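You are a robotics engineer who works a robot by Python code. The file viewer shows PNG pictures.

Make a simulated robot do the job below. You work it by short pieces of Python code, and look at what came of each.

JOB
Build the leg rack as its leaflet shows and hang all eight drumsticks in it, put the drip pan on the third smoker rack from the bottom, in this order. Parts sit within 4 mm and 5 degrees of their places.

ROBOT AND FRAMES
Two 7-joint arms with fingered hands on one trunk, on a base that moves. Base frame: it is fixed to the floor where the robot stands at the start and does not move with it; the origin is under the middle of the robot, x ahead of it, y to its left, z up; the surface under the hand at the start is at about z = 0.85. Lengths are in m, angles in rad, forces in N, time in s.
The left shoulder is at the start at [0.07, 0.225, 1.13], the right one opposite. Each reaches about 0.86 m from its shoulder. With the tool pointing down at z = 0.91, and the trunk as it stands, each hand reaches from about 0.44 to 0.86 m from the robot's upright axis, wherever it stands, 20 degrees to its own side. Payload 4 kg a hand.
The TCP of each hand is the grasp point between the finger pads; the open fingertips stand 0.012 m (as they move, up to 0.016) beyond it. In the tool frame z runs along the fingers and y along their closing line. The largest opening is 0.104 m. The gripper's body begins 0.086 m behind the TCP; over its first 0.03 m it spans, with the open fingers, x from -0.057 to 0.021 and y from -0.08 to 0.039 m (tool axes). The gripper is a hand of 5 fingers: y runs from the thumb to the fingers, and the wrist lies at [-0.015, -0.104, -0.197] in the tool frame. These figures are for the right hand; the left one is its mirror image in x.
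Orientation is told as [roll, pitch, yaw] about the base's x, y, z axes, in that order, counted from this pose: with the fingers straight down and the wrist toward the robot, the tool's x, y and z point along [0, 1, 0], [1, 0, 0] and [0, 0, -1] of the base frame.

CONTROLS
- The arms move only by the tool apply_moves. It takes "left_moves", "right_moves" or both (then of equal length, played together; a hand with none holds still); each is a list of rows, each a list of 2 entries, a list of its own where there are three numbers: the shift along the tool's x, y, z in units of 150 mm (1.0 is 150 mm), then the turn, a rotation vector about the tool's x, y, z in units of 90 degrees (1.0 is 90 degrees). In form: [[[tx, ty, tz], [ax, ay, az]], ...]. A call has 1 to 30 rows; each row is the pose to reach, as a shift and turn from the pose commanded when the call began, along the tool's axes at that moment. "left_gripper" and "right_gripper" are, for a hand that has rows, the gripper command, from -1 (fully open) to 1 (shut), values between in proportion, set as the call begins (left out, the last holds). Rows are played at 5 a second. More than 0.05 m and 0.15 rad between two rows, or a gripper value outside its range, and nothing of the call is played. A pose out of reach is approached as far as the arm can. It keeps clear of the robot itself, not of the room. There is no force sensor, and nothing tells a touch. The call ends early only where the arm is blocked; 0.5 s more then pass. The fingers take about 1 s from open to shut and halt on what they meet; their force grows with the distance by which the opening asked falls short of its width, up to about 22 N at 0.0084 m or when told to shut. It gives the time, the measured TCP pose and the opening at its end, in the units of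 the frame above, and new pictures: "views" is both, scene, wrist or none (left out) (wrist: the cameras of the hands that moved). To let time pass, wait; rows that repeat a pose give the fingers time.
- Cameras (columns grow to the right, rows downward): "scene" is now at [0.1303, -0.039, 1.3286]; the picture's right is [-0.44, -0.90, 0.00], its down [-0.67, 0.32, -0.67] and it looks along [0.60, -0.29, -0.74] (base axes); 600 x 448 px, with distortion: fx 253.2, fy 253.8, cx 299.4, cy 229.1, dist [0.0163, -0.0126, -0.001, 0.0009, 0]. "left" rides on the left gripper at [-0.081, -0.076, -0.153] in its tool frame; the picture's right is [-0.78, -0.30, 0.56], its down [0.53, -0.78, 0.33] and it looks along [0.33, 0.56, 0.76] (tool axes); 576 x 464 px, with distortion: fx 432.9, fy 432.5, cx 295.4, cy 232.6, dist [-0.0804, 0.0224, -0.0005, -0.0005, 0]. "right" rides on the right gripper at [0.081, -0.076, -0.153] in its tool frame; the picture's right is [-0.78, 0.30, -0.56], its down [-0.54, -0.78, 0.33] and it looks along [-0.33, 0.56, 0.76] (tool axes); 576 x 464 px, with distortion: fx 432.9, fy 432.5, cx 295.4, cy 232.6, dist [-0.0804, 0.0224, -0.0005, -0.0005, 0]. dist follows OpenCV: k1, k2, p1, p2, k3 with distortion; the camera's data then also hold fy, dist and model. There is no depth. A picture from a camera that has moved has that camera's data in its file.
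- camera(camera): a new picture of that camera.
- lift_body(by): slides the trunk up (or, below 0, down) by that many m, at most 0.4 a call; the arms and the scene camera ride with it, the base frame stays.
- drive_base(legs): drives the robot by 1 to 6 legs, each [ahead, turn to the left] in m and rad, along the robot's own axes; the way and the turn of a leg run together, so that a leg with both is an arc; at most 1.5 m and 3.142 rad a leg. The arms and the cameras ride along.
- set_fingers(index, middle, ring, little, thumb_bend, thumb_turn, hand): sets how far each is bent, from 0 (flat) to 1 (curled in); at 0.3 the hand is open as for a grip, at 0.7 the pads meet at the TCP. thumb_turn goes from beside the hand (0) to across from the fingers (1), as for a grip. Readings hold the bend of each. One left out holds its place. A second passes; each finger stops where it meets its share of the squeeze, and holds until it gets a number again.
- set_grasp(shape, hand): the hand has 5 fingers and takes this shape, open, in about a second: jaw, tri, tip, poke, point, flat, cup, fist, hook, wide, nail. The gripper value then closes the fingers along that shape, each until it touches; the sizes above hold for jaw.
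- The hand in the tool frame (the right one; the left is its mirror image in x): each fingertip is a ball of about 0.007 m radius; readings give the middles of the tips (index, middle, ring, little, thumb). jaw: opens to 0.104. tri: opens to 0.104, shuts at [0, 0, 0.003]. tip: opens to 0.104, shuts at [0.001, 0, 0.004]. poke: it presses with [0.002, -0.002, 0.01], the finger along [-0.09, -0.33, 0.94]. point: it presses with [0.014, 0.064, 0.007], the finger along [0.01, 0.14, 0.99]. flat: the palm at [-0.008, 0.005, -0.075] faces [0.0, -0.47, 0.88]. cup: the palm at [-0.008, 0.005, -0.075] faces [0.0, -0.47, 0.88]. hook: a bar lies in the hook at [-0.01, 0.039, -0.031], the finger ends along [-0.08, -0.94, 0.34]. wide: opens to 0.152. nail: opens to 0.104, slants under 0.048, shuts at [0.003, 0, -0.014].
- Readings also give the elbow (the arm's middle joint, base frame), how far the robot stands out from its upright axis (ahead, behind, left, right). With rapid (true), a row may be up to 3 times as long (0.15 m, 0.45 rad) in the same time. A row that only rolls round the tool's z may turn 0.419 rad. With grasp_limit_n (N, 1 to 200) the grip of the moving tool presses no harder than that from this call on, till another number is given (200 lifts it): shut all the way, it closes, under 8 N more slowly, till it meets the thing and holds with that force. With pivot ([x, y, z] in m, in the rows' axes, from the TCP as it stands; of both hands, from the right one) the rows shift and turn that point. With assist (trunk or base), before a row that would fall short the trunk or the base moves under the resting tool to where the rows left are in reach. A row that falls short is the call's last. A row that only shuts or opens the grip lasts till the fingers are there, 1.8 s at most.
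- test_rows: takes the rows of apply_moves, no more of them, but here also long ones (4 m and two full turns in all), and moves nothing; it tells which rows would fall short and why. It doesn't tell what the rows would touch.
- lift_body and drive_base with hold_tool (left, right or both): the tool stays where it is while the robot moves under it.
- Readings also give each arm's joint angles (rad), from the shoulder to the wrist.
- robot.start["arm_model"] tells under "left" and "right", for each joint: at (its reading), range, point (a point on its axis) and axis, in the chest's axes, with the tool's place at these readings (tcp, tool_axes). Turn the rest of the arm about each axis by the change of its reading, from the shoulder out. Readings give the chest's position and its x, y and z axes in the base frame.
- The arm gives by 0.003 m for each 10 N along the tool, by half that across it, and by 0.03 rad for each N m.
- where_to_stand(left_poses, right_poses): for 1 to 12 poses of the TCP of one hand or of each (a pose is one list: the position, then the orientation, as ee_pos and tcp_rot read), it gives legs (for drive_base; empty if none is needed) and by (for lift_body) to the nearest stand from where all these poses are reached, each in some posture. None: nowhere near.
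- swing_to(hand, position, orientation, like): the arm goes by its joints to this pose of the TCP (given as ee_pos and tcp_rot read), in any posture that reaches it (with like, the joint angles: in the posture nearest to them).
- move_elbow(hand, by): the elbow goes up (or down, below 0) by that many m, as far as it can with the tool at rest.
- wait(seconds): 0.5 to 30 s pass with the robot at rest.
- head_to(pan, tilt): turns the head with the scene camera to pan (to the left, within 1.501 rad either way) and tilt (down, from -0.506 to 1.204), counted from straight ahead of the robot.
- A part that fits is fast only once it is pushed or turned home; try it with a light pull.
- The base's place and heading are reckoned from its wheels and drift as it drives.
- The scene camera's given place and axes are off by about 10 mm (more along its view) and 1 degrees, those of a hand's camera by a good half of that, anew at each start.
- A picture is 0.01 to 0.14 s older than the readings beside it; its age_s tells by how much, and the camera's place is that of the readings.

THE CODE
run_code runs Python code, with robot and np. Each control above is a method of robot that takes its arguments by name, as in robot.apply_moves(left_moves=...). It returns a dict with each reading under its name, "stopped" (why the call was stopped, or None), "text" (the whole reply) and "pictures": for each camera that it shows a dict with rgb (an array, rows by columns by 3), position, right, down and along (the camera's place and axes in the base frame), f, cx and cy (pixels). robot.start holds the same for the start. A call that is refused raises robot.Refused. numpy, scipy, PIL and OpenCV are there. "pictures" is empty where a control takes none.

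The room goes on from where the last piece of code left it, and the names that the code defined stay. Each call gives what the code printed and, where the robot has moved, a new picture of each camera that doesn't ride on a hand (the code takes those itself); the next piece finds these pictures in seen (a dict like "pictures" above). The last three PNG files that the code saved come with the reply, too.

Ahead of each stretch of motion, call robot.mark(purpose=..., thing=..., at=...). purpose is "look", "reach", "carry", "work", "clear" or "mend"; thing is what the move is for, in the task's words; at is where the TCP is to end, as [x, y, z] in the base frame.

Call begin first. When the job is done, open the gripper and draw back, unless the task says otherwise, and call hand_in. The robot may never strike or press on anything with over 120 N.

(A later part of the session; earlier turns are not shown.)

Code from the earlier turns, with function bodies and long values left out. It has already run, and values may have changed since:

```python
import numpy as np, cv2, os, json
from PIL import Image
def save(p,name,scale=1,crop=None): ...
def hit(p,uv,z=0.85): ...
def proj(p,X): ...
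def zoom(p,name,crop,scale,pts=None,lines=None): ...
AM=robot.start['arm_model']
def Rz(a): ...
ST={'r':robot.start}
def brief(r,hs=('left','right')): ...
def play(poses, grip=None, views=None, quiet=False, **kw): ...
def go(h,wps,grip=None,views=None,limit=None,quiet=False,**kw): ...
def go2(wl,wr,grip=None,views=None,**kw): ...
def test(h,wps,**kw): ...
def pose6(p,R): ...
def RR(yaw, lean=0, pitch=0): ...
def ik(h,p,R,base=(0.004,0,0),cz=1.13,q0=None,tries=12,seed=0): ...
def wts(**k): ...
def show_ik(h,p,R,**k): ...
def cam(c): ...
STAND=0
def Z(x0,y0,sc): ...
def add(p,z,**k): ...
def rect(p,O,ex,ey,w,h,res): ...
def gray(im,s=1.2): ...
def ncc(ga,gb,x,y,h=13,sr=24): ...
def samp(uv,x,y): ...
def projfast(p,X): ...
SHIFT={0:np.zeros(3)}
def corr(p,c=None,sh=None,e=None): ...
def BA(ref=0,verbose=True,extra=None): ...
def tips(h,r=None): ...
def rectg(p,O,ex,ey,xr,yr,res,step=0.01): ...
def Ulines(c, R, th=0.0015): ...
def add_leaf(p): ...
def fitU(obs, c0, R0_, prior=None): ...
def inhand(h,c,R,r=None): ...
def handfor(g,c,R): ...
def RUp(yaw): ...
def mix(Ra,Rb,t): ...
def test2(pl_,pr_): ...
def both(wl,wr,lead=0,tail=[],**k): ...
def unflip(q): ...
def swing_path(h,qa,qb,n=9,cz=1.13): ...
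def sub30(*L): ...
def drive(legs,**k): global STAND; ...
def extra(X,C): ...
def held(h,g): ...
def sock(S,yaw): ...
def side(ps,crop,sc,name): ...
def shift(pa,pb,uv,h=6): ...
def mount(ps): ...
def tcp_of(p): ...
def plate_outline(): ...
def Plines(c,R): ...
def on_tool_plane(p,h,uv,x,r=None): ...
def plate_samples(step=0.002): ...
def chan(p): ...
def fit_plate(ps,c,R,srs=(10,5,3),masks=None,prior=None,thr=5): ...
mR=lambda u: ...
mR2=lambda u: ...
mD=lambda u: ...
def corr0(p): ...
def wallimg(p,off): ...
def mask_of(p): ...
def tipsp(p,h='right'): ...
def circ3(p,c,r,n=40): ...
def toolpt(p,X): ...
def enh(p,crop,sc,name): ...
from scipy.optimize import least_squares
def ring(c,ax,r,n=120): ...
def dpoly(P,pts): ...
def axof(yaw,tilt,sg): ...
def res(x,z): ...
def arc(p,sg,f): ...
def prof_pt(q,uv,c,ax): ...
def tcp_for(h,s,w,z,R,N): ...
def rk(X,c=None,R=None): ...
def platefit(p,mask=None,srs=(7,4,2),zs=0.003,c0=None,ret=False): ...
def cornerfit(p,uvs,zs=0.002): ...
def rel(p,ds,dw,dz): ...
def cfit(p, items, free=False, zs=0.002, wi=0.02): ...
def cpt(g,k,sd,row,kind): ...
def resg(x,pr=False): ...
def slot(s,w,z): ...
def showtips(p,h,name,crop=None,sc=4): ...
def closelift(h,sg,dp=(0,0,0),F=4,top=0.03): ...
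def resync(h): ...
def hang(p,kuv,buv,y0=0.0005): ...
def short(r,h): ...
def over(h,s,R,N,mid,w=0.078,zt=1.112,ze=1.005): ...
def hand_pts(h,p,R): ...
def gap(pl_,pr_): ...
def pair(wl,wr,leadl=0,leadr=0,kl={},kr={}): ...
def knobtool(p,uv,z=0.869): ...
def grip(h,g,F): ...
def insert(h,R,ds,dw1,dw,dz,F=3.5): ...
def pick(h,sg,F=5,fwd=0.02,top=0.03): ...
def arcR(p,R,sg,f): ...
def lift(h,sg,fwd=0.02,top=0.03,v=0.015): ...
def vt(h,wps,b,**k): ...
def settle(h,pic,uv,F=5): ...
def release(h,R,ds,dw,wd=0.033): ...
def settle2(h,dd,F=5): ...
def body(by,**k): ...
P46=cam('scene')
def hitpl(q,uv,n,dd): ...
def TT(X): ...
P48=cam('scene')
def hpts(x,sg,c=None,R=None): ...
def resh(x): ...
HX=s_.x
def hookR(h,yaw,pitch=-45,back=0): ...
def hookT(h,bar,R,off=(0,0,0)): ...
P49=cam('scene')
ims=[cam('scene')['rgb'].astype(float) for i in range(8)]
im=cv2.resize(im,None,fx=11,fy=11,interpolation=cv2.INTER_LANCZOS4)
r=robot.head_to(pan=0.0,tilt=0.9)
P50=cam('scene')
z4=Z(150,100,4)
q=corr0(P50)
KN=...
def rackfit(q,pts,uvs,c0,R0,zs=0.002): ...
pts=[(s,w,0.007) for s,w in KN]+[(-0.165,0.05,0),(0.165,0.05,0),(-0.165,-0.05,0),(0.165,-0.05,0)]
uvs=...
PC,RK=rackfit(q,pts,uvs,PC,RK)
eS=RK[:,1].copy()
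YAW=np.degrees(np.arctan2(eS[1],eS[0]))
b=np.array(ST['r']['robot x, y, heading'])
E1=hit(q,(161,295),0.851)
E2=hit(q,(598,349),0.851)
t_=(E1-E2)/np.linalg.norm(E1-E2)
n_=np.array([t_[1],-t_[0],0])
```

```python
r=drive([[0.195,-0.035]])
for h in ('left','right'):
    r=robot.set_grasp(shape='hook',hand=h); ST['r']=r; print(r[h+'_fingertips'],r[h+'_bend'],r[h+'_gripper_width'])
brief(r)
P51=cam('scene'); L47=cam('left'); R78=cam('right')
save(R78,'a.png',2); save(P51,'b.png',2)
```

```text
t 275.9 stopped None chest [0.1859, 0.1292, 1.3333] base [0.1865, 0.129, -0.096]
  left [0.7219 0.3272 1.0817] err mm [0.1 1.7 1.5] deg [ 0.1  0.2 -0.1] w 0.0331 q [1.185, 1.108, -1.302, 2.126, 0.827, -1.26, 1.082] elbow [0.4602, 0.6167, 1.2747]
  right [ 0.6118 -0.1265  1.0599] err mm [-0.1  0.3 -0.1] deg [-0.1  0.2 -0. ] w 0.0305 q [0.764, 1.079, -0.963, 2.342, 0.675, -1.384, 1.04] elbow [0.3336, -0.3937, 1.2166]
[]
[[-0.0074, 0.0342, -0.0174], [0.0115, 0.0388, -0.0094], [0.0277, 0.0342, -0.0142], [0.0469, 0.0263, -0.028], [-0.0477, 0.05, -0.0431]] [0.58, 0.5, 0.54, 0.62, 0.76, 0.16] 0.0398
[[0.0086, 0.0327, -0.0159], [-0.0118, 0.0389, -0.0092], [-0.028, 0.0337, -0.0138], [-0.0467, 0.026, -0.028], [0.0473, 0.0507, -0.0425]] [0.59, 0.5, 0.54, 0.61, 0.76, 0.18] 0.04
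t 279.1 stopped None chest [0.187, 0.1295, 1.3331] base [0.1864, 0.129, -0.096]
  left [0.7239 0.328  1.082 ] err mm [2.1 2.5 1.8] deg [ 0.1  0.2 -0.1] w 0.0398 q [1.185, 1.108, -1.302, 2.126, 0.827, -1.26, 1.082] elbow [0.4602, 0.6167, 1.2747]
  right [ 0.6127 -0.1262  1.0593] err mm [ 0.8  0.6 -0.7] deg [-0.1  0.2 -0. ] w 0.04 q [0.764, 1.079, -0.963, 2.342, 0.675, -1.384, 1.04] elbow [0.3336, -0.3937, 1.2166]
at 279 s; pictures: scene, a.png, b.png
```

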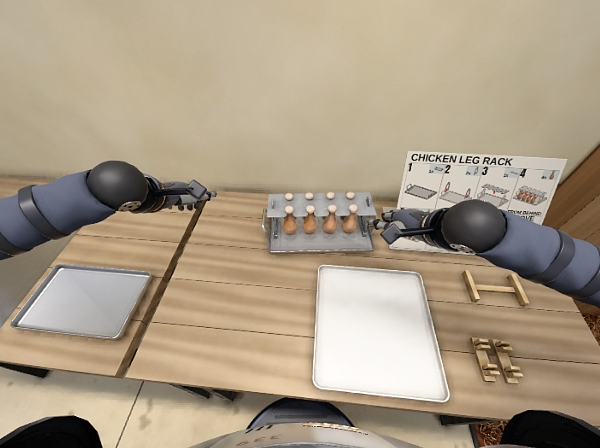

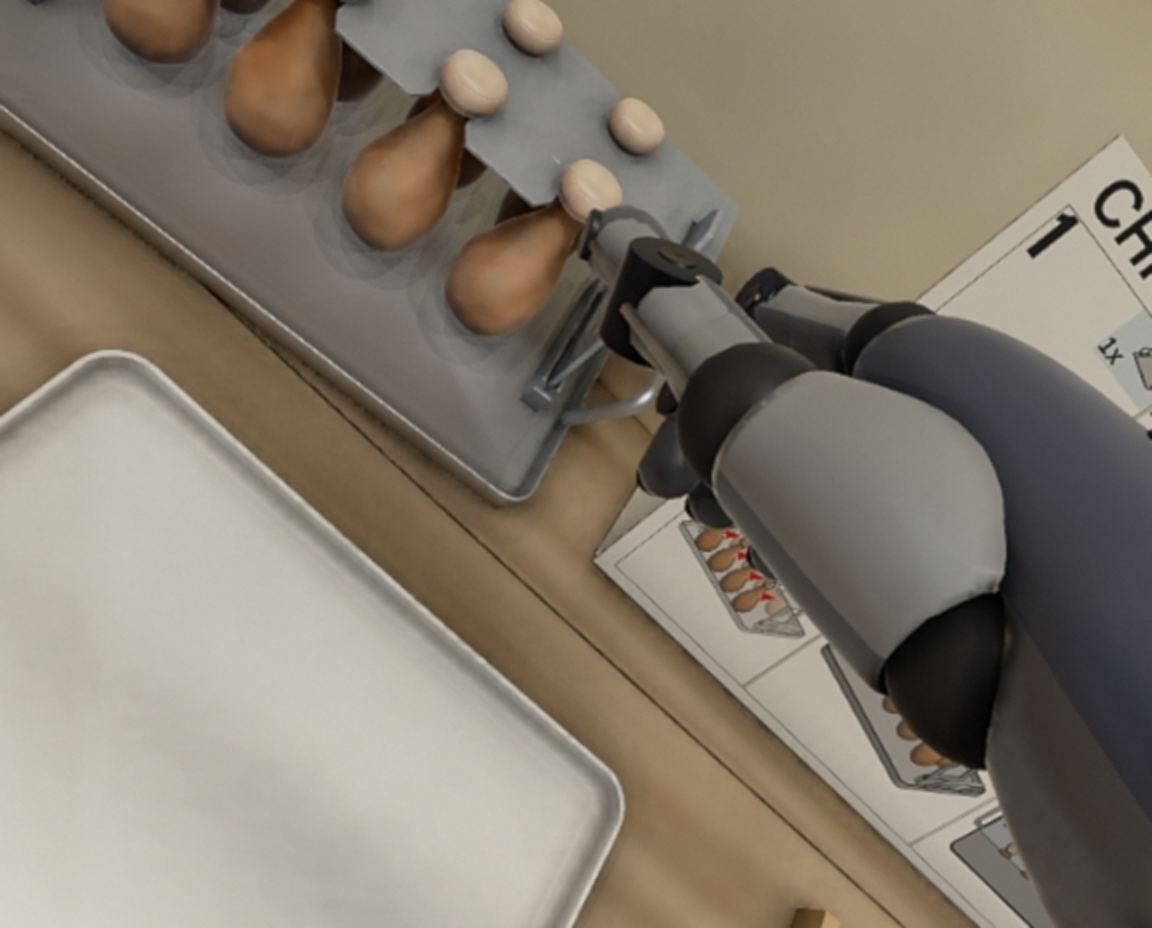

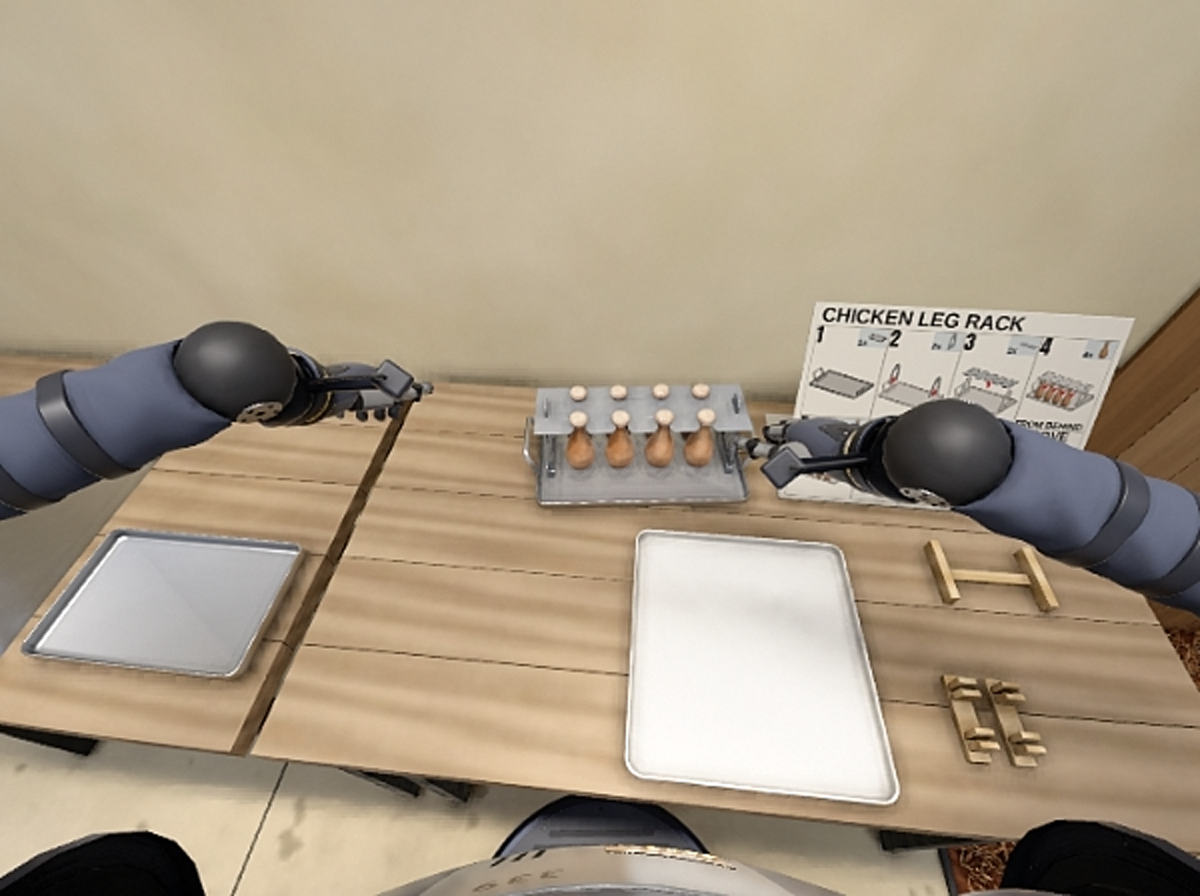

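```python
print(KN, HX, PC, RK, SHIFT, STAND)
P52=cam('scene')
save(P52['rgb'],'a.png') if False else None
from PIL import Image
Image.fromarray(P52['rgb']).resize((1200,896),Image.LANCZOS).save('/tmp/p52.png')
print(ST['r']['text'])
```

```text
[(-0.0976, 0.028), (-0.0335, 0.0285), (0.0335, 0.028), (0.0973, 0.028), (-0.0977, -0.028), (-0.0335, -0.0277), (0.033, -0.0277), (0.097, -0.028)] [ 0.1678  0.0455 -0.104   0.1859  0.0458 -0.0563  0.0042] [ 0.8661 -0.0043  0.9645] [[-0.0935  0.9956  0.    ]
 [-0.9956 -0.0935  0.    ]
 [ 0.      0.      1.    ]] {0: array([-0.0016,  0.0015, -0.0018]), 1: array([0., 0., 0.])} 8
time_s: 279.1
left_ee_pos: [0.7239, 0.328, 1.082]
left_tcp_rot: [0.001, 0.004, -0.09]
left_gripper_width: 0.0398
left_shape: hook
left_bend: [0.59, 0.53, 0.58, 0.67, 0.77, 0.14]
left_fingertips: [[-0.0074, 0.0342, -0.0174], [0.0111, 0.0367, -0.0101], [0.0284, 0.0311, -0.015], [0.048, 0.0222, -0.0296], [-0.0495, 0.0487, -0.042]]
left_joint angles: [1.185, 1.108, -1.302, 2.126, 0.827, -1.26, 1.082]
left_elbow: [0.4602, 0.6167, 1.2747]
right_ee_pos: [0.6127, -0.1262, 1.0593]
right_tcp_rot: [-0.001, 0.004, 0.001]
right_gripper_width: 0.04
right_shape: hook
right_bend: [0.59, 0.5, 0.54, 0.61, 0.76, 0.18]
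right_fingertips: [[0.0086, 0.0327, -0.0159], [-0.0118, 0.0389, -0.0092], [-0.028, 0.0337, -0.0138], [-0.0467, 0.026, -0.028], [0.0473, 0.0507, -0.0425]]
right_joint angles: [0.764, 1.079, -0.963, 2.342, 0.675, -1.384, 1.04]
right_elbow: [0.3336, -0.3937, 1.2166]
trunk travel left (down, up): [-0.828, 0.112]
robot x, y, heading: [0.1864, 0.129, -0.096]
stands out: [0.592, 0.27, 0.583, 0.58]
chest position: [0.187, 0.1295, 1.3331]
chest axes: [[0.9954, -0.0962, -0.0001], [0.0962, 0.9954, 0.0], [0.0001, 0.0, 1.0]]
head pan, tilt: [-0.002, 0.901]
at 279 s; pictures: p52.png
```

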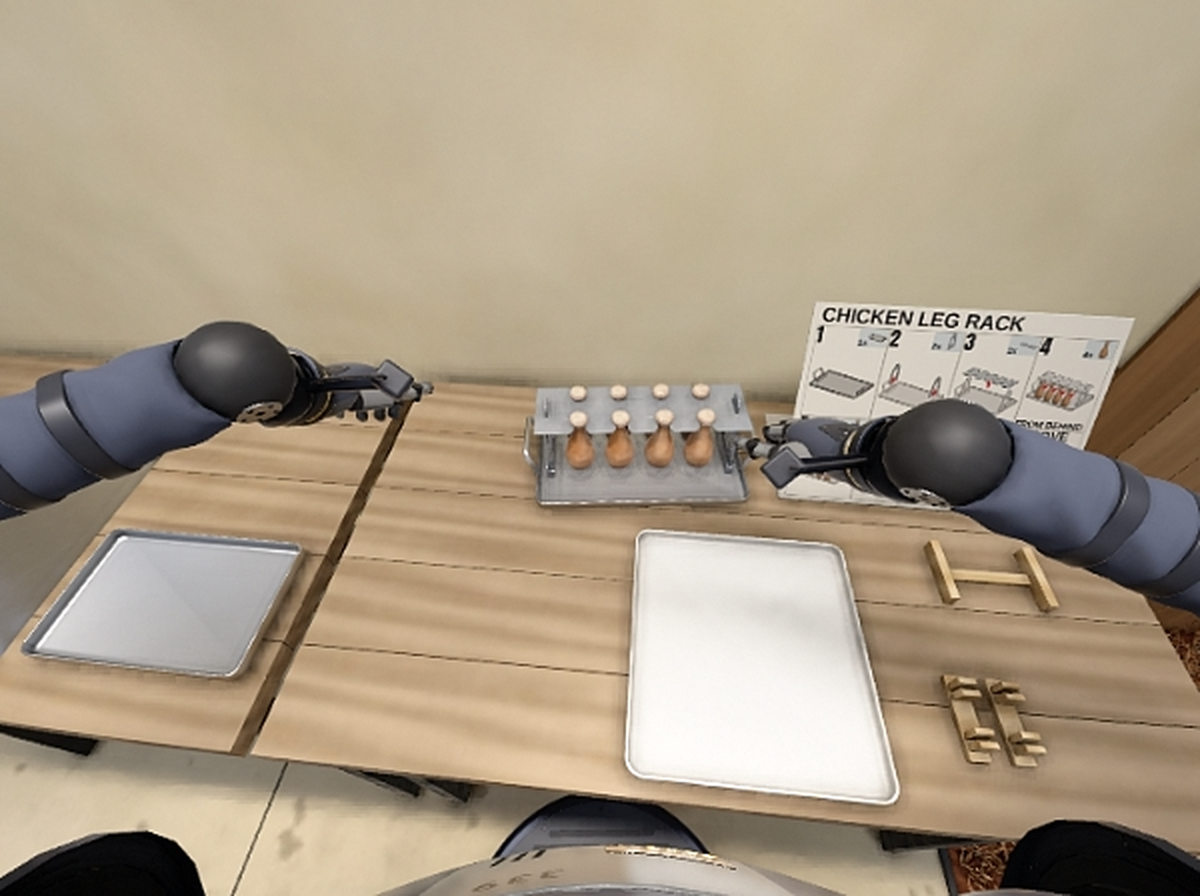

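```python
q=corr0(P52)
KP=np.array([[s,w,0.007] for s,w in KN])
zoom(q,'/tmp/z1.png',(250,180,400,265),8,pts=PC+KP@RK.T,lines=Plines(PC,RK)+[hpts(HX,1,PC,RK),hpts(HX,-1,PC,RK)])
zoom(q,'/tmp/z2.png',(250,180,400,265),8)
print(proj(q,PC+KP@RK.T))
```

```text
[[288.8213 195.5815]
 [308.9227 195.1604]
 [329.9425 194.9313]
 [349.9605 194.6004]
 [288.5962 208.289 ]
 [309.6521 207.8862]
 [331.4576 207.5341]
 [352.4679 207.2582]]
at 279 s; pictures: z1.png, z2.png
```

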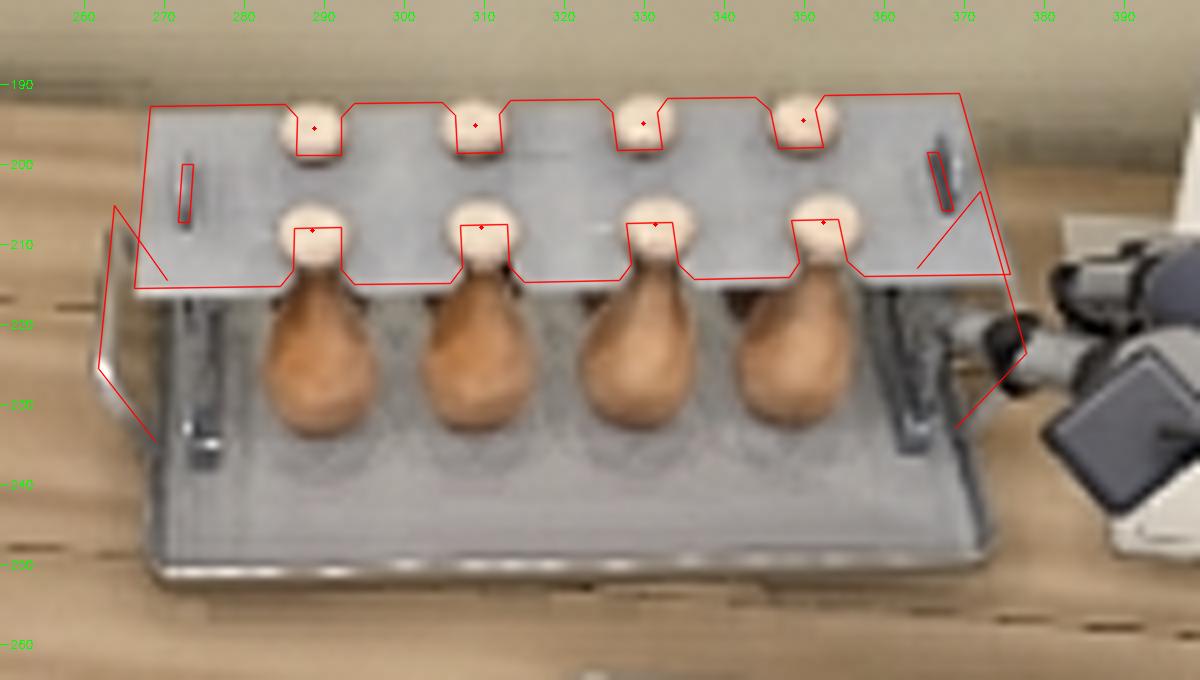

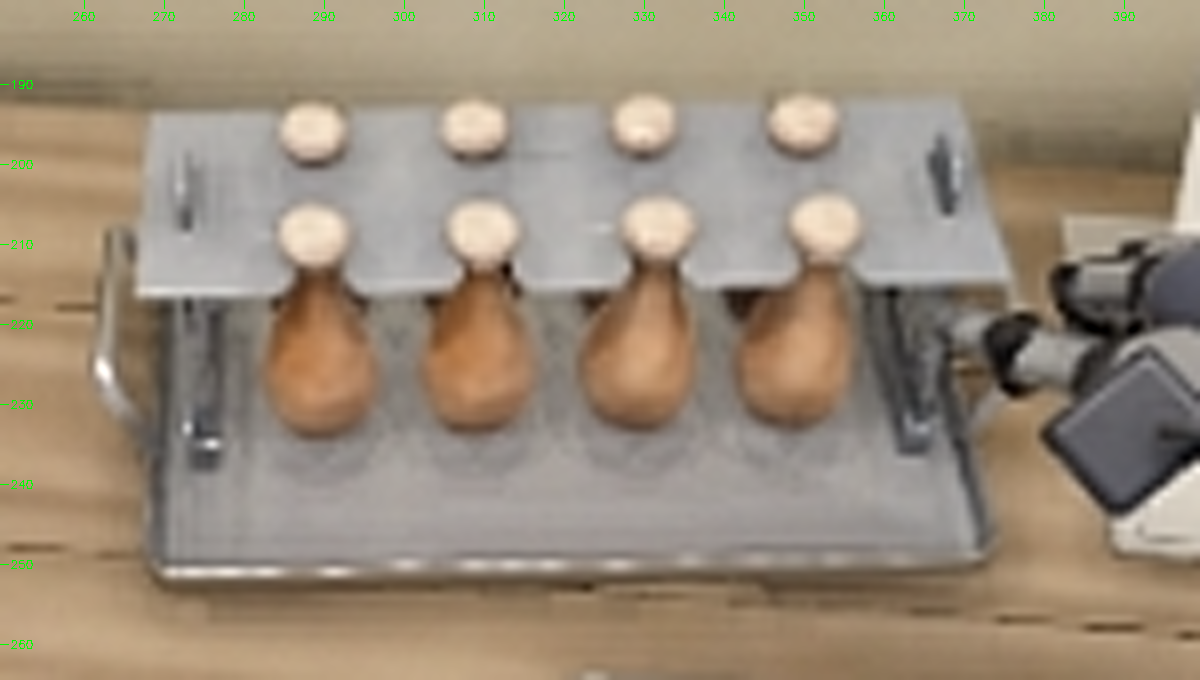

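```python
z=Z(250,180,8)
uv=[z(313,131),z(475,128),z(644,125),z(803,123),z(314,236),z(483,232),z(658,228),z(825,226)]
PC,RK=rackfit(q,KP,uv,PC,RK)
eS=RK[:,1]; nS=-RK[:,0]; YAW=np.degrees(np.arctan2(eS[1],eS[0])); print(PC,YAW)
print(rk(np.r_[ST['r']['robot x, y, heading'][:2],0]))
for sg in (1,-1): print(hpts(HX,sg,PC,RK))
print(AM['right']['range']); print(AM['left']['range'])
for h in ('left','right'):
    R=hookR(h,YAW,-45,0); print(h,R)
print(robot.start.keys())
```

```text
shift [-2.4 -0.   0.2] yaw 0.35 rms 0.12
[ 0.8638 -0.0044  0.9647] -5.0106062493249715
[ -73.7 -686.4 -964.7]
[[ 0.8079 -0.1679  0.8607]
 [ 0.8061 -0.186   0.9084]
 [ 0.8973 -0.194   0.9084]
 [ 0.8987 -0.1759  0.8607]]
[[0.8372 0.1664 0.8607]
 [0.8386 0.1845 0.9084]
 [0.9298 0.1765 0.9084]
 [0.928  0.1584 0.8607]]
[[-1.15192, 2.96706], [-0.40143, 2.56563], [-2.56563, 2.56563], [0.03491, 2.51327], [-2.86234, 2.86234], [-2.00713, 2.00713], [-3.00197, 3.00197]]
[[-1.15192, 2.96706], [-0.40143, 2.56563], [-2.56563, 2.56563], [0.03491, 2.51327], [-2.86234, 2.86234], [-2.00713, 2.00713], [-3.00197, 3.00197]]
left [[-0.9962  0.0618 -0.0618]
 [ 0.0873  0.7044 -0.7044]
 [ 0.     -0.7071 -0.7071]]
right [[ 0.9962 -0.0618  0.0618]
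 [-0.0873 -0.7044  0.7044]
 [ 0.     -0.7071 -0.7071]]
dict_keys(['stopped', 'text', 'time_s', 'left_ee_pos', 'left_tcp_rot', 'left_gripper_width', 'left_shape', 'left_bend', 'left_fingertips', 'left_joint angles', 'left_elbow', 'right_ee_pos', 'right_tcp_rot', 'right_gripper_width', 'right_shape', 'right_bend', 'right_fingertips', 'right_joint angles', 'right_elbow', 'trunk travel left (down, up)', 'robot x, y, heading', 'stands out', 'chest position', 'chest axes', 'head pan, tilt', 'pictures', 'arm_model'])
at 279 s; pictures: none, as the robot has not moved
```

```python
for n,p in (('a',P46),('b',P48),('c',P49)):
    save(p,'/tmp/s%s.png'%n,2); print(n,np.round(p['position'],3),np.round(p['along'],2),TT(np.array(p['position'])))
print(TT(np.r_[ST['r']['robot x, y, heading'][:2],0]), np.degrees(ST['r']['robot x, y, heading'][2])+12.45)
```

```text
a [-0.114  0.059  1.581] [-0.94  0.09 -0.34] [-0.124  0.033  1.581]
b [-0.22   1.515  1.58 ] [-0.94 -0.01 -0.34] [-0.541  1.432  1.58 ]
c [-0.112  0.194  1.58 ] [-0.94 -0.   -0.34] [-0.151  0.165  1.58 ]
[0.154 0.166 0.   ] 6.949605166744096
at 279 s; pictures: sa.png, sb.png, sc.png
```

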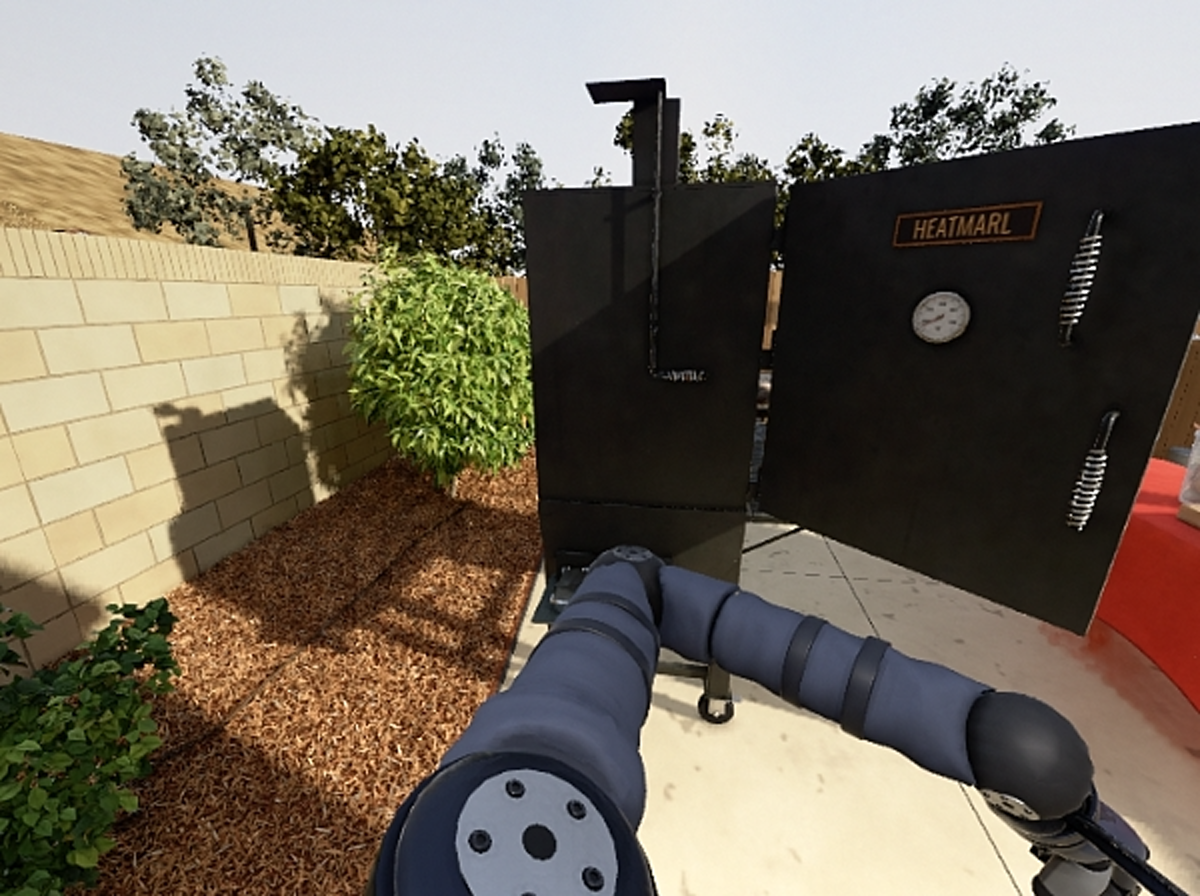

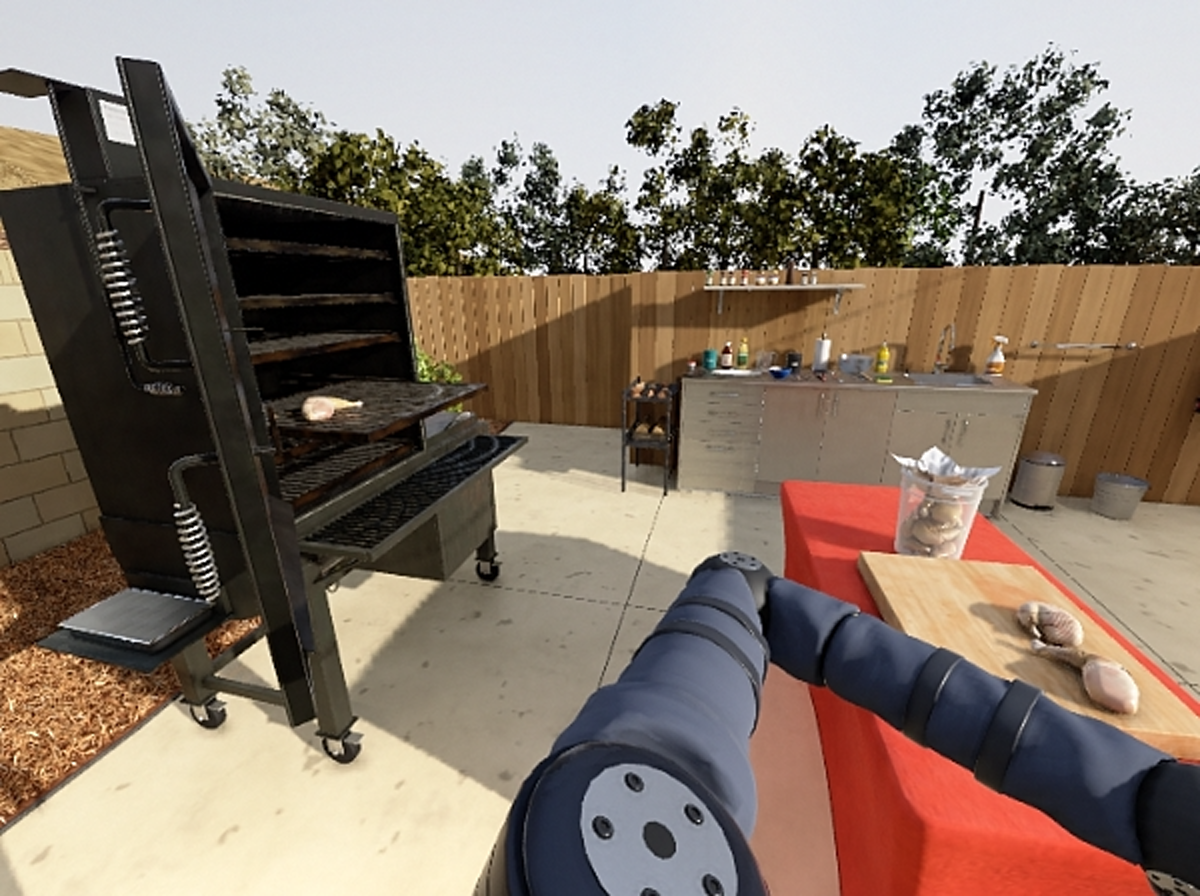

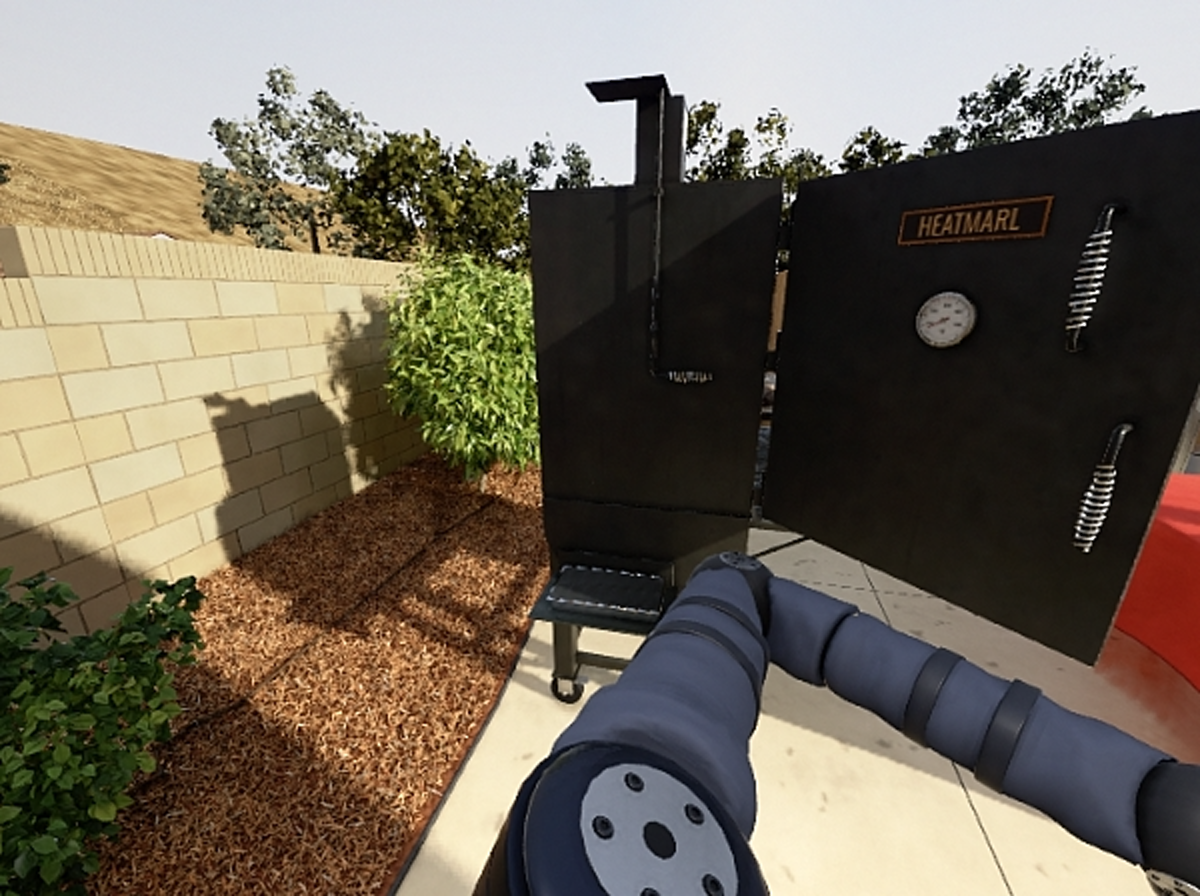

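```python
save(P48,'/tmp/sa.png',8,(10,280,130,350))
save(P49,'/tmp/sb.png',10,(255,265,355,330))
save(P48,'/tmp/sc.png',6,(100,90,280,300))
```

```text
at 279 s; pictures: sa.png, sb.png, sc.png
```

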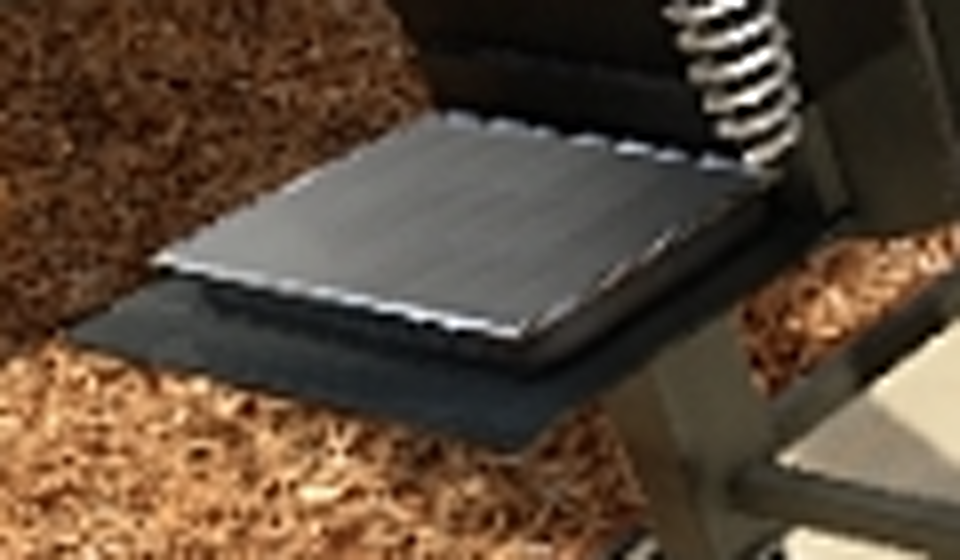

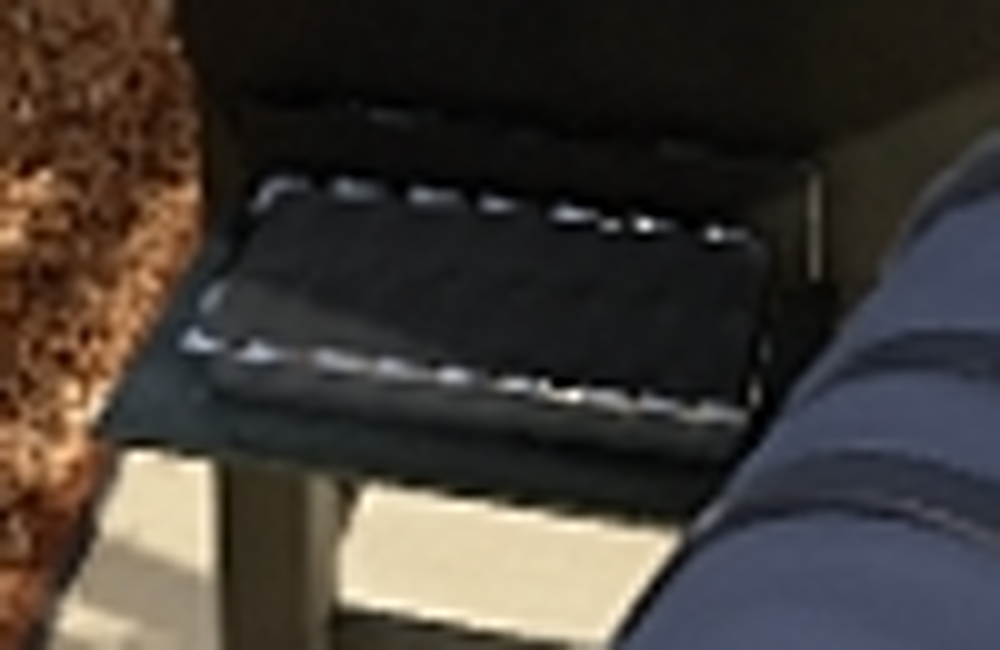

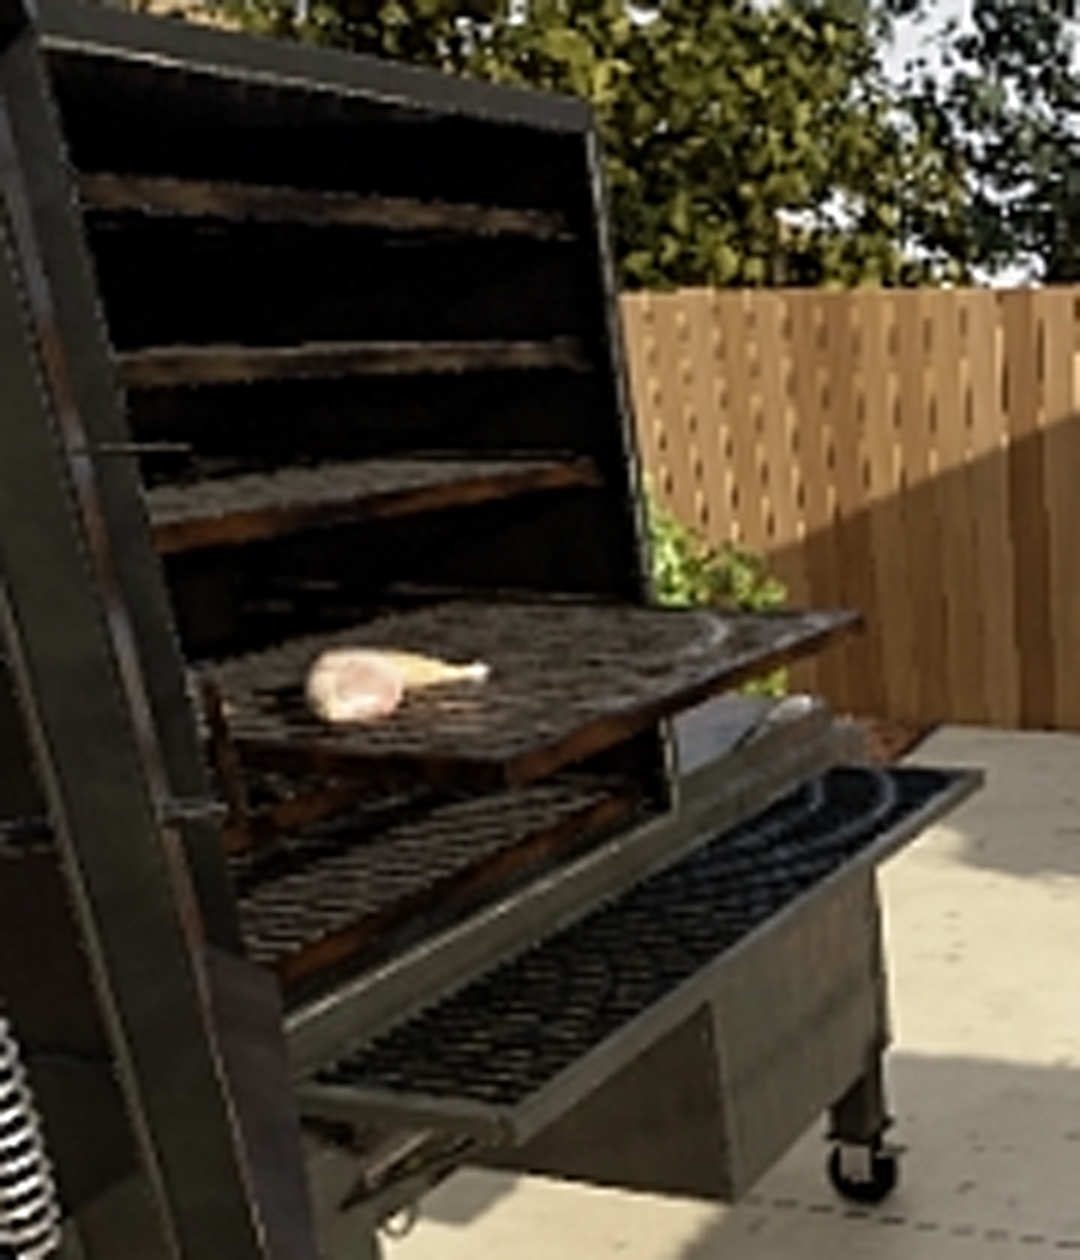

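```python
B=ST['r']['robot x, y, heading']
def bar(h,c=None,R=None):
    c=PC if c is None else c; R=RK if R is None else R
    sg=1 if h=='right' else -1
    return c+R@np.array([sg*0.186,0.0,-0.0563])
def rng_ik(h,p,R,**k):
    ss=ik(h,p,R,tries=25,**k); ss.sort(key=lambda s:s[1][2])
    if not ss: print(h,'none'); return ss
    base=k.get('base',(0.004,0,0))
    for i in sorted(set([0,len(ss)//4,len(ss)//2,3*len(ss)//4,len(ss)-1])):
        q,e=ss[i]; print('  ',h,np.round(q,2),np.round(Rz(-base[2])@(e-[base[0],base[1],0]),2))
    return ss
for cz in (1.2,1.25):
    print('chest',cz)
    for h,ds in (('left',0),('left',-0.09),('right',-0.09)):
        R=hookR(h,YAW,-45,0); p=hookT(h,rel(bar(h),ds,0,0),R); print(h,ds,p)
        rng_ik(h,p,R,base=B,cz=cz)
print('carry / place')
for ahead,zrel,pitch,back in ((0.5,-0.25,-45,0),(0.42,-0.25,-45,0),(0.55,-0.10,-45,0),(0.55,-0.10,-35,10),(0.6,-0.13,-45,10)):
    print(ahead,zrel,pitch,back)
    h='right'; R=hookR(h,0,pitch,back); p=hookT(h,np.array([ahead,-0.186,1.44+zrel]),R)
    rng_ik(h,p,R,base=(0,0,0),cz=1.44)
```

```text
chest 1.2
left 0 [0.8856 0.1307 0.9141]
   left [ 1.18 -0.02 -0.45  0.63  0.55 -1.71  1.88] [0.38 0.21 1.09]
   left [ 1.18 -0.29  0.47  0.62 -0.41 -1.73  1.58] [0.37 0.14 1.1 ]
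   left [ 1.26  0.08 -0.88  0.62 -2.16  1.61 -1.16] [0.39 0.24 1.11]
   left [ 1.64  0.09 -2.24  0.62 -0.83  1.21 -1.19] [0.4  0.24 1.21]
   left [ 1.7   0.03 -2.53  0.62 -0.52  1.15 -1.27] [0.4  0.22 1.23]
left -0.09 [0.8935 0.2204 0.9141]
   left [ 1.14 -0.15  0.42  0.71  2.83  1.8  -1.69] [0.37 0.18 1.08]
   left [ 1.19 -0.23  0.7   0.71 -0.6  -1.76  1.36] [0.38 0.16 1.09]
   left [ 1.28 -0.3   1.05  0.71 -0.93 -1.67  1.27] [0.38 0.14 1.12]
   left [ 1.7  -0.24  2.4   0.71  0.99  1.24 -1.88] [0.39 0.16 1.23]
   left [ 1.73  0.2  -2.53  0.71 -0.55  1.13 -1.39] [0.39 0.28 1.24]
right -0.09 [ 0.8697 -0.0516  0.9141]
   right [ 1.17  0.07 -0.45  0.65  0.58 -1.73  1.8 ] [ 0.38 -0.24  1.09]
   right [ 1.2  -0.26  0.62  0.65 -0.54 -1.74  1.45] [ 0.38 -0.15  1.1 ]
   right [ 1.26 -0.33  0.91  0.65  2.32  1.68 -1.77] [ 0.38 -0.13  1.11]
   right [ 1.68 -0.3   2.36  0.65  1.02  1.26 -1.81] [ 0.39 -0.14  1.22]
   right [ 1.71  0.11 -2.53  0.65 -0.53  1.15 -1.36] [ 0.4  -0.25  1.23]
chest 1.25
left 0 [0.8856 0.1307 0.9141]
   left [ 1.14 -0.05 -0.38  0.51  0.46 -1.59  1.82] [0.38 0.2  1.13]
   left [ 1.15 -0.26  0.44  0.51 -0.37 -1.6   1.6 ] [0.37 0.15 1.13]
   left [ 1.2  -0.32  0.78  0.51  2.45  1.56 -1.61] [0.37 0.13 1.15]
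   left [ 1.56  0.02 -2.43  0.51 -0.64  1.14 -1.28] [0.4  0.22 1.23]
   left [ 1.57  0.   -2.49  0.52 -0.57  1.13 -1.3 ] [0.4  0.21 1.23]
left -0.09 [0.8935 0.2204 0.9141]
   left [ 1.09  0.11 -0.38  0.62  0.52 -1.65  1.71] [0.37 0.25 1.12]
   left [ 1.14 -0.2   0.69  0.62 -0.56 -1.64  1.38] [0.37 0.17 1.13]
   left [ 1.19  0.24 -0.9   0.62  1.03 -1.53  1.83] [0.38 0.29 1.14]
   left [ 1.59 -0.21  2.39  0.62  1.    1.19 -1.86] [0.4  0.17 1.24]
   left [ 1.62 -0.18  2.53  0.62  0.86  1.15 -1.83] [0.4  0.18 1.25]
right -0.09 [ 0.8697 -0.0516  0.9141]
   right [ 1.13  0.03 -0.39  0.55  0.5  -1.62  1.74] [ 0.38 -0.23  1.13]
   right [ 1.16 -0.23  0.62  0.55 -0.51 -1.61  1.47] [ 0.37 -0.16  1.13]
   right [ 1.19 -0.26  0.78  0.55 -0.67 -1.59  1.43] [ 0.37 -0.15  1.14]
   right [ 1.47  0.18 -1.95  0.55 -1.14  1.24 -1.27] [ 0.4  -0.26  1.21]
   right [ 1.59  0.09 -2.51  0.55 -0.56  1.12 -1.38] [ 0.4  -0.24  1.24]
carry / place
0.5 -0.25 -45 0
   right [ 0.86  0.57 -0.68  1.81 -2.    1.98 -0.7 ] [ 0.3  -0.39  1.27]
   right [ 1.    0.68 -0.9   1.81  1.28 -1.82  2.5 ] [ 0.3  -0.42  1.31]
   right [-1.12  2.47  0.86  1.81  1.94 -0.99  2.47] [ 0.32 -0.42  1.54]
   right [ 2.12  0.58 -2.45  1.81 -1.07  0.87 -0.74] [ 0.32 -0.4   1.58]
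   right [ 2.16  0.54 -2.51  1.81 -1.    0.82 -0.78] [ 0.32 -0.38  1.59]
0.42 -0.25 -45 0
   right [ 0.75  0.69 -0.67  2.12 -1.91  1.98 -0.5 ] [ 0.26 -0.43  1.26]
   right [ 0.96  0.84 -0.94  2.12 -1.78  1.77 -0.44] [ 0.27 -0.46  1.32]
   right [-1.06  2.35  0.84  2.12  1.78 -0.97  2.7 ] [ 0.29 -0.45  1.55]
   right [ 2.23  0.67 -2.51  2.12 -1.24  0.8  -0.5 ] [ 0.29 -0.42  1.59]
   right [-0.85  2.54  0.56  2.12 -1.17  0.73 -0.54] [ 0.29 -0.4   1.61]
0.55 -0.1 -45 0
   right [ 1.42  0.59 -0.96  1.53 -1.64  1.98 -0.67] [ 0.35 -0.39  1.41]
   right [ 1.44  0.6  -0.99  1.53 -1.62  1.96 -0.67] [ 0.35 -0.4   1.41]
   right [ 2.01  0.67 -1.86  1.53 -1.14  1.48 -0.76] [ 0.32 -0.41  1.55]
   right [-0.97  2.54  1.02  1.53  2.18 -1.34  2.3 ] [ 0.31 -0.4   1.59]
   right [ 2.37  0.45 -2.48  1.53 -0.67  1.16 -1.02] [ 0.29 -0.36  1.65]
0.55 -0.1 -35 10
   right [ 1.46  0.6  -1.05  1.69  1.34 -1.97  2.55] [ 0.35 -0.4   1.42]
   right [ 1.47  0.6  -1.08  1.68 -1.79  1.95 -0.59] [ 0.35 -0.4   1.42]
   right [ 2.02  0.66 -1.83  1.69 -1.39  1.48 -0.58] [ 0.32 -0.41  1.55]
   right [-0.97  2.54  1.08  1.69  1.88 -1.34  2.53] [ 0.31 -0.4   1.59]
   right [ 2.41  0.44 -2.43  1.69 -0.98  1.09 -0.75] [ 0.28 -0.35  1.66]
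0.6 -0.13 -45 10
   right [ 1.23  0.49 -0.74  1.5   1.13 -1.96  2.31] [ 0.36 -0.37  1.35]
   right [ 1.3   0.54 -0.87  1.5   1.24 -1.87  2.34] [ 0.35 -0.38  1.38]
   right [ 1.98  0.64 -1.93  1.5  -1.27  1.27 -0.79] [ 0.33 -0.41  1.54]
   right [-1.06  2.54  1.05  1.5   1.99 -1.18  2.31] [ 0.32 -0.4   1.57]
   right [ 2.32  0.41 -2.54  1.5  -0.75  0.93 -1.03] [ 0.31 -0.35  1.64]
at 279 s; pictures: none, as the robot has not moved
```

```python
RL=hookR('left',YAW,-45,0); RRt=hookR('right',YAW,-45,0)
preL=hookT('left',rel(bar('left'),-0.04,0,-0.012),RL)
robot.mark(purpose='reach',thing='drip pan (left handle)',at=[float(x) for x in preL])
for h in ('left','right'):
    r=robot.set_fingers(little=0.15,hand=h); ST['r']=r
    print(h,r[h+'_bend'],r[h+'_fingertips'],r[h+'_shape'])
r=body(-0.085)
```

```text
left [0.59, 0.53, 0.58, 0.61, 0.77, 0.14] [[-0.0074, 0.0342, -0.0174], [0.0111, 0.0367, -0.0101], [0.0284, 0.0311, -0.015], [0.0459, 0.0257, -0.0264], [-0.0495, 0.0487, -0.042]] fingers
right [0.59, 0.52, 0.58, 0.62, 0.33, 0.14] [[0.0081, 0.0326, -0.0171], [-0.0108, 0.0366, -0.0108], [-0.0288, 0.0314, -0.0153], [-0.0453, 0.0254, -0.0267], [0.0501, 0.0485, -0.0406]] fingers
t 283.2 stopped None chest [0.1865, 0.1292, 1.249] base [0.1864, 0.129, -0.096]
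  left [0.7216 0.3266 0.9967] err mm [-0.2  1.1  1.5] deg [ 0.2  0.2 -0.1] w 0.0351 q [1.189, 1.11, -1.306, 2.128, 0.827, -1.26, 1.084] elbow [0.4598, 0.6158, 1.1919]
  right [ 0.6116 -0.1267  0.9738] err mm [-0.3  0.1 -1.2] deg [-0.1  0.2 -0. ] w 0.0359 q [0.766, 1.079, -0.965, 2.344, 0.677, -1.384, 1.04] elbow [0.3339, -0.3957, 1.1332]
at 283 s; pictures: scene
```

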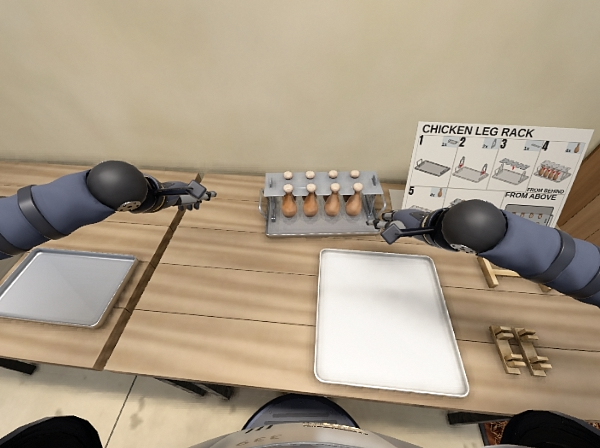

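```python
print(ST['r']['text'])
L48=cam('left'); R79=cam('right')
side([L48,R79],(0,0,576,464),1,'/tmp/a.png')
```

```text
time_s: 283.2
left_ee_pos: [0.7216, 0.3266, 0.9967]
left_tcp_rot: [0.003, 0.004, -0.089]
left_gripper_width: 0.0351
left_shape: fingers
left_bend: [0.59, 0.53, 0.58, 0.49, 0.77, 0.14]
left_fingertips: [[-0.0084, 0.0328, -0.0176], [0.0111, 0.0367, -0.0101], [0.0284, 0.0311, -0.015], [0.0477, 0.0394, -0.0213], [-0.0495, 0.0487, -0.042]]
left_joint angles: [1.189, 1.11, -1.306, 2.128, 0.827, -1.26, 1.084]
left_elbow: [0.4598, 0.6158, 1.1919]
right_ee_pos: [0.6116, -0.1267, 0.9738]
right_tcp_rot: [-0.002, 0.004, 0.001]
right_gripper_width: 0.0359
right_shape: fingers
right_bend: [0.59, 0.52, 0.58, 0.57, 0.33, 0.14]
right_fingertips: [[0.0081, 0.0326, -0.0171], [-0.0108, 0.0366, -0.0108], [-0.0288, 0.0314, -0.0153], [-0.0457, 0.03, -0.0237], [0.0501, 0.0485, -0.0406]]
right_joint angles: [0.766, 1.079, -0.965, 2.344, 0.677, -1.384, 1.04]
right_elbow: [0.3339, -0.3957, 1.1332]
trunk travel left (down, up): [-0.743, 0.197]
robot x, y, heading: [0.1864, 0.129, -0.096]
stands out: [0.591, 0.27, 0.583, 0.58]
chest position: [0.1865, 0.1292, 1.249]
chest axes: [[0.9954, -0.0962, 0.0003], [0.0962, 0.9954, 0.0], [-0.0003, 0.0, 1.0]]
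head pan, tilt: [-0.002, 0.901]
at 283 s; pictures: a.png
```

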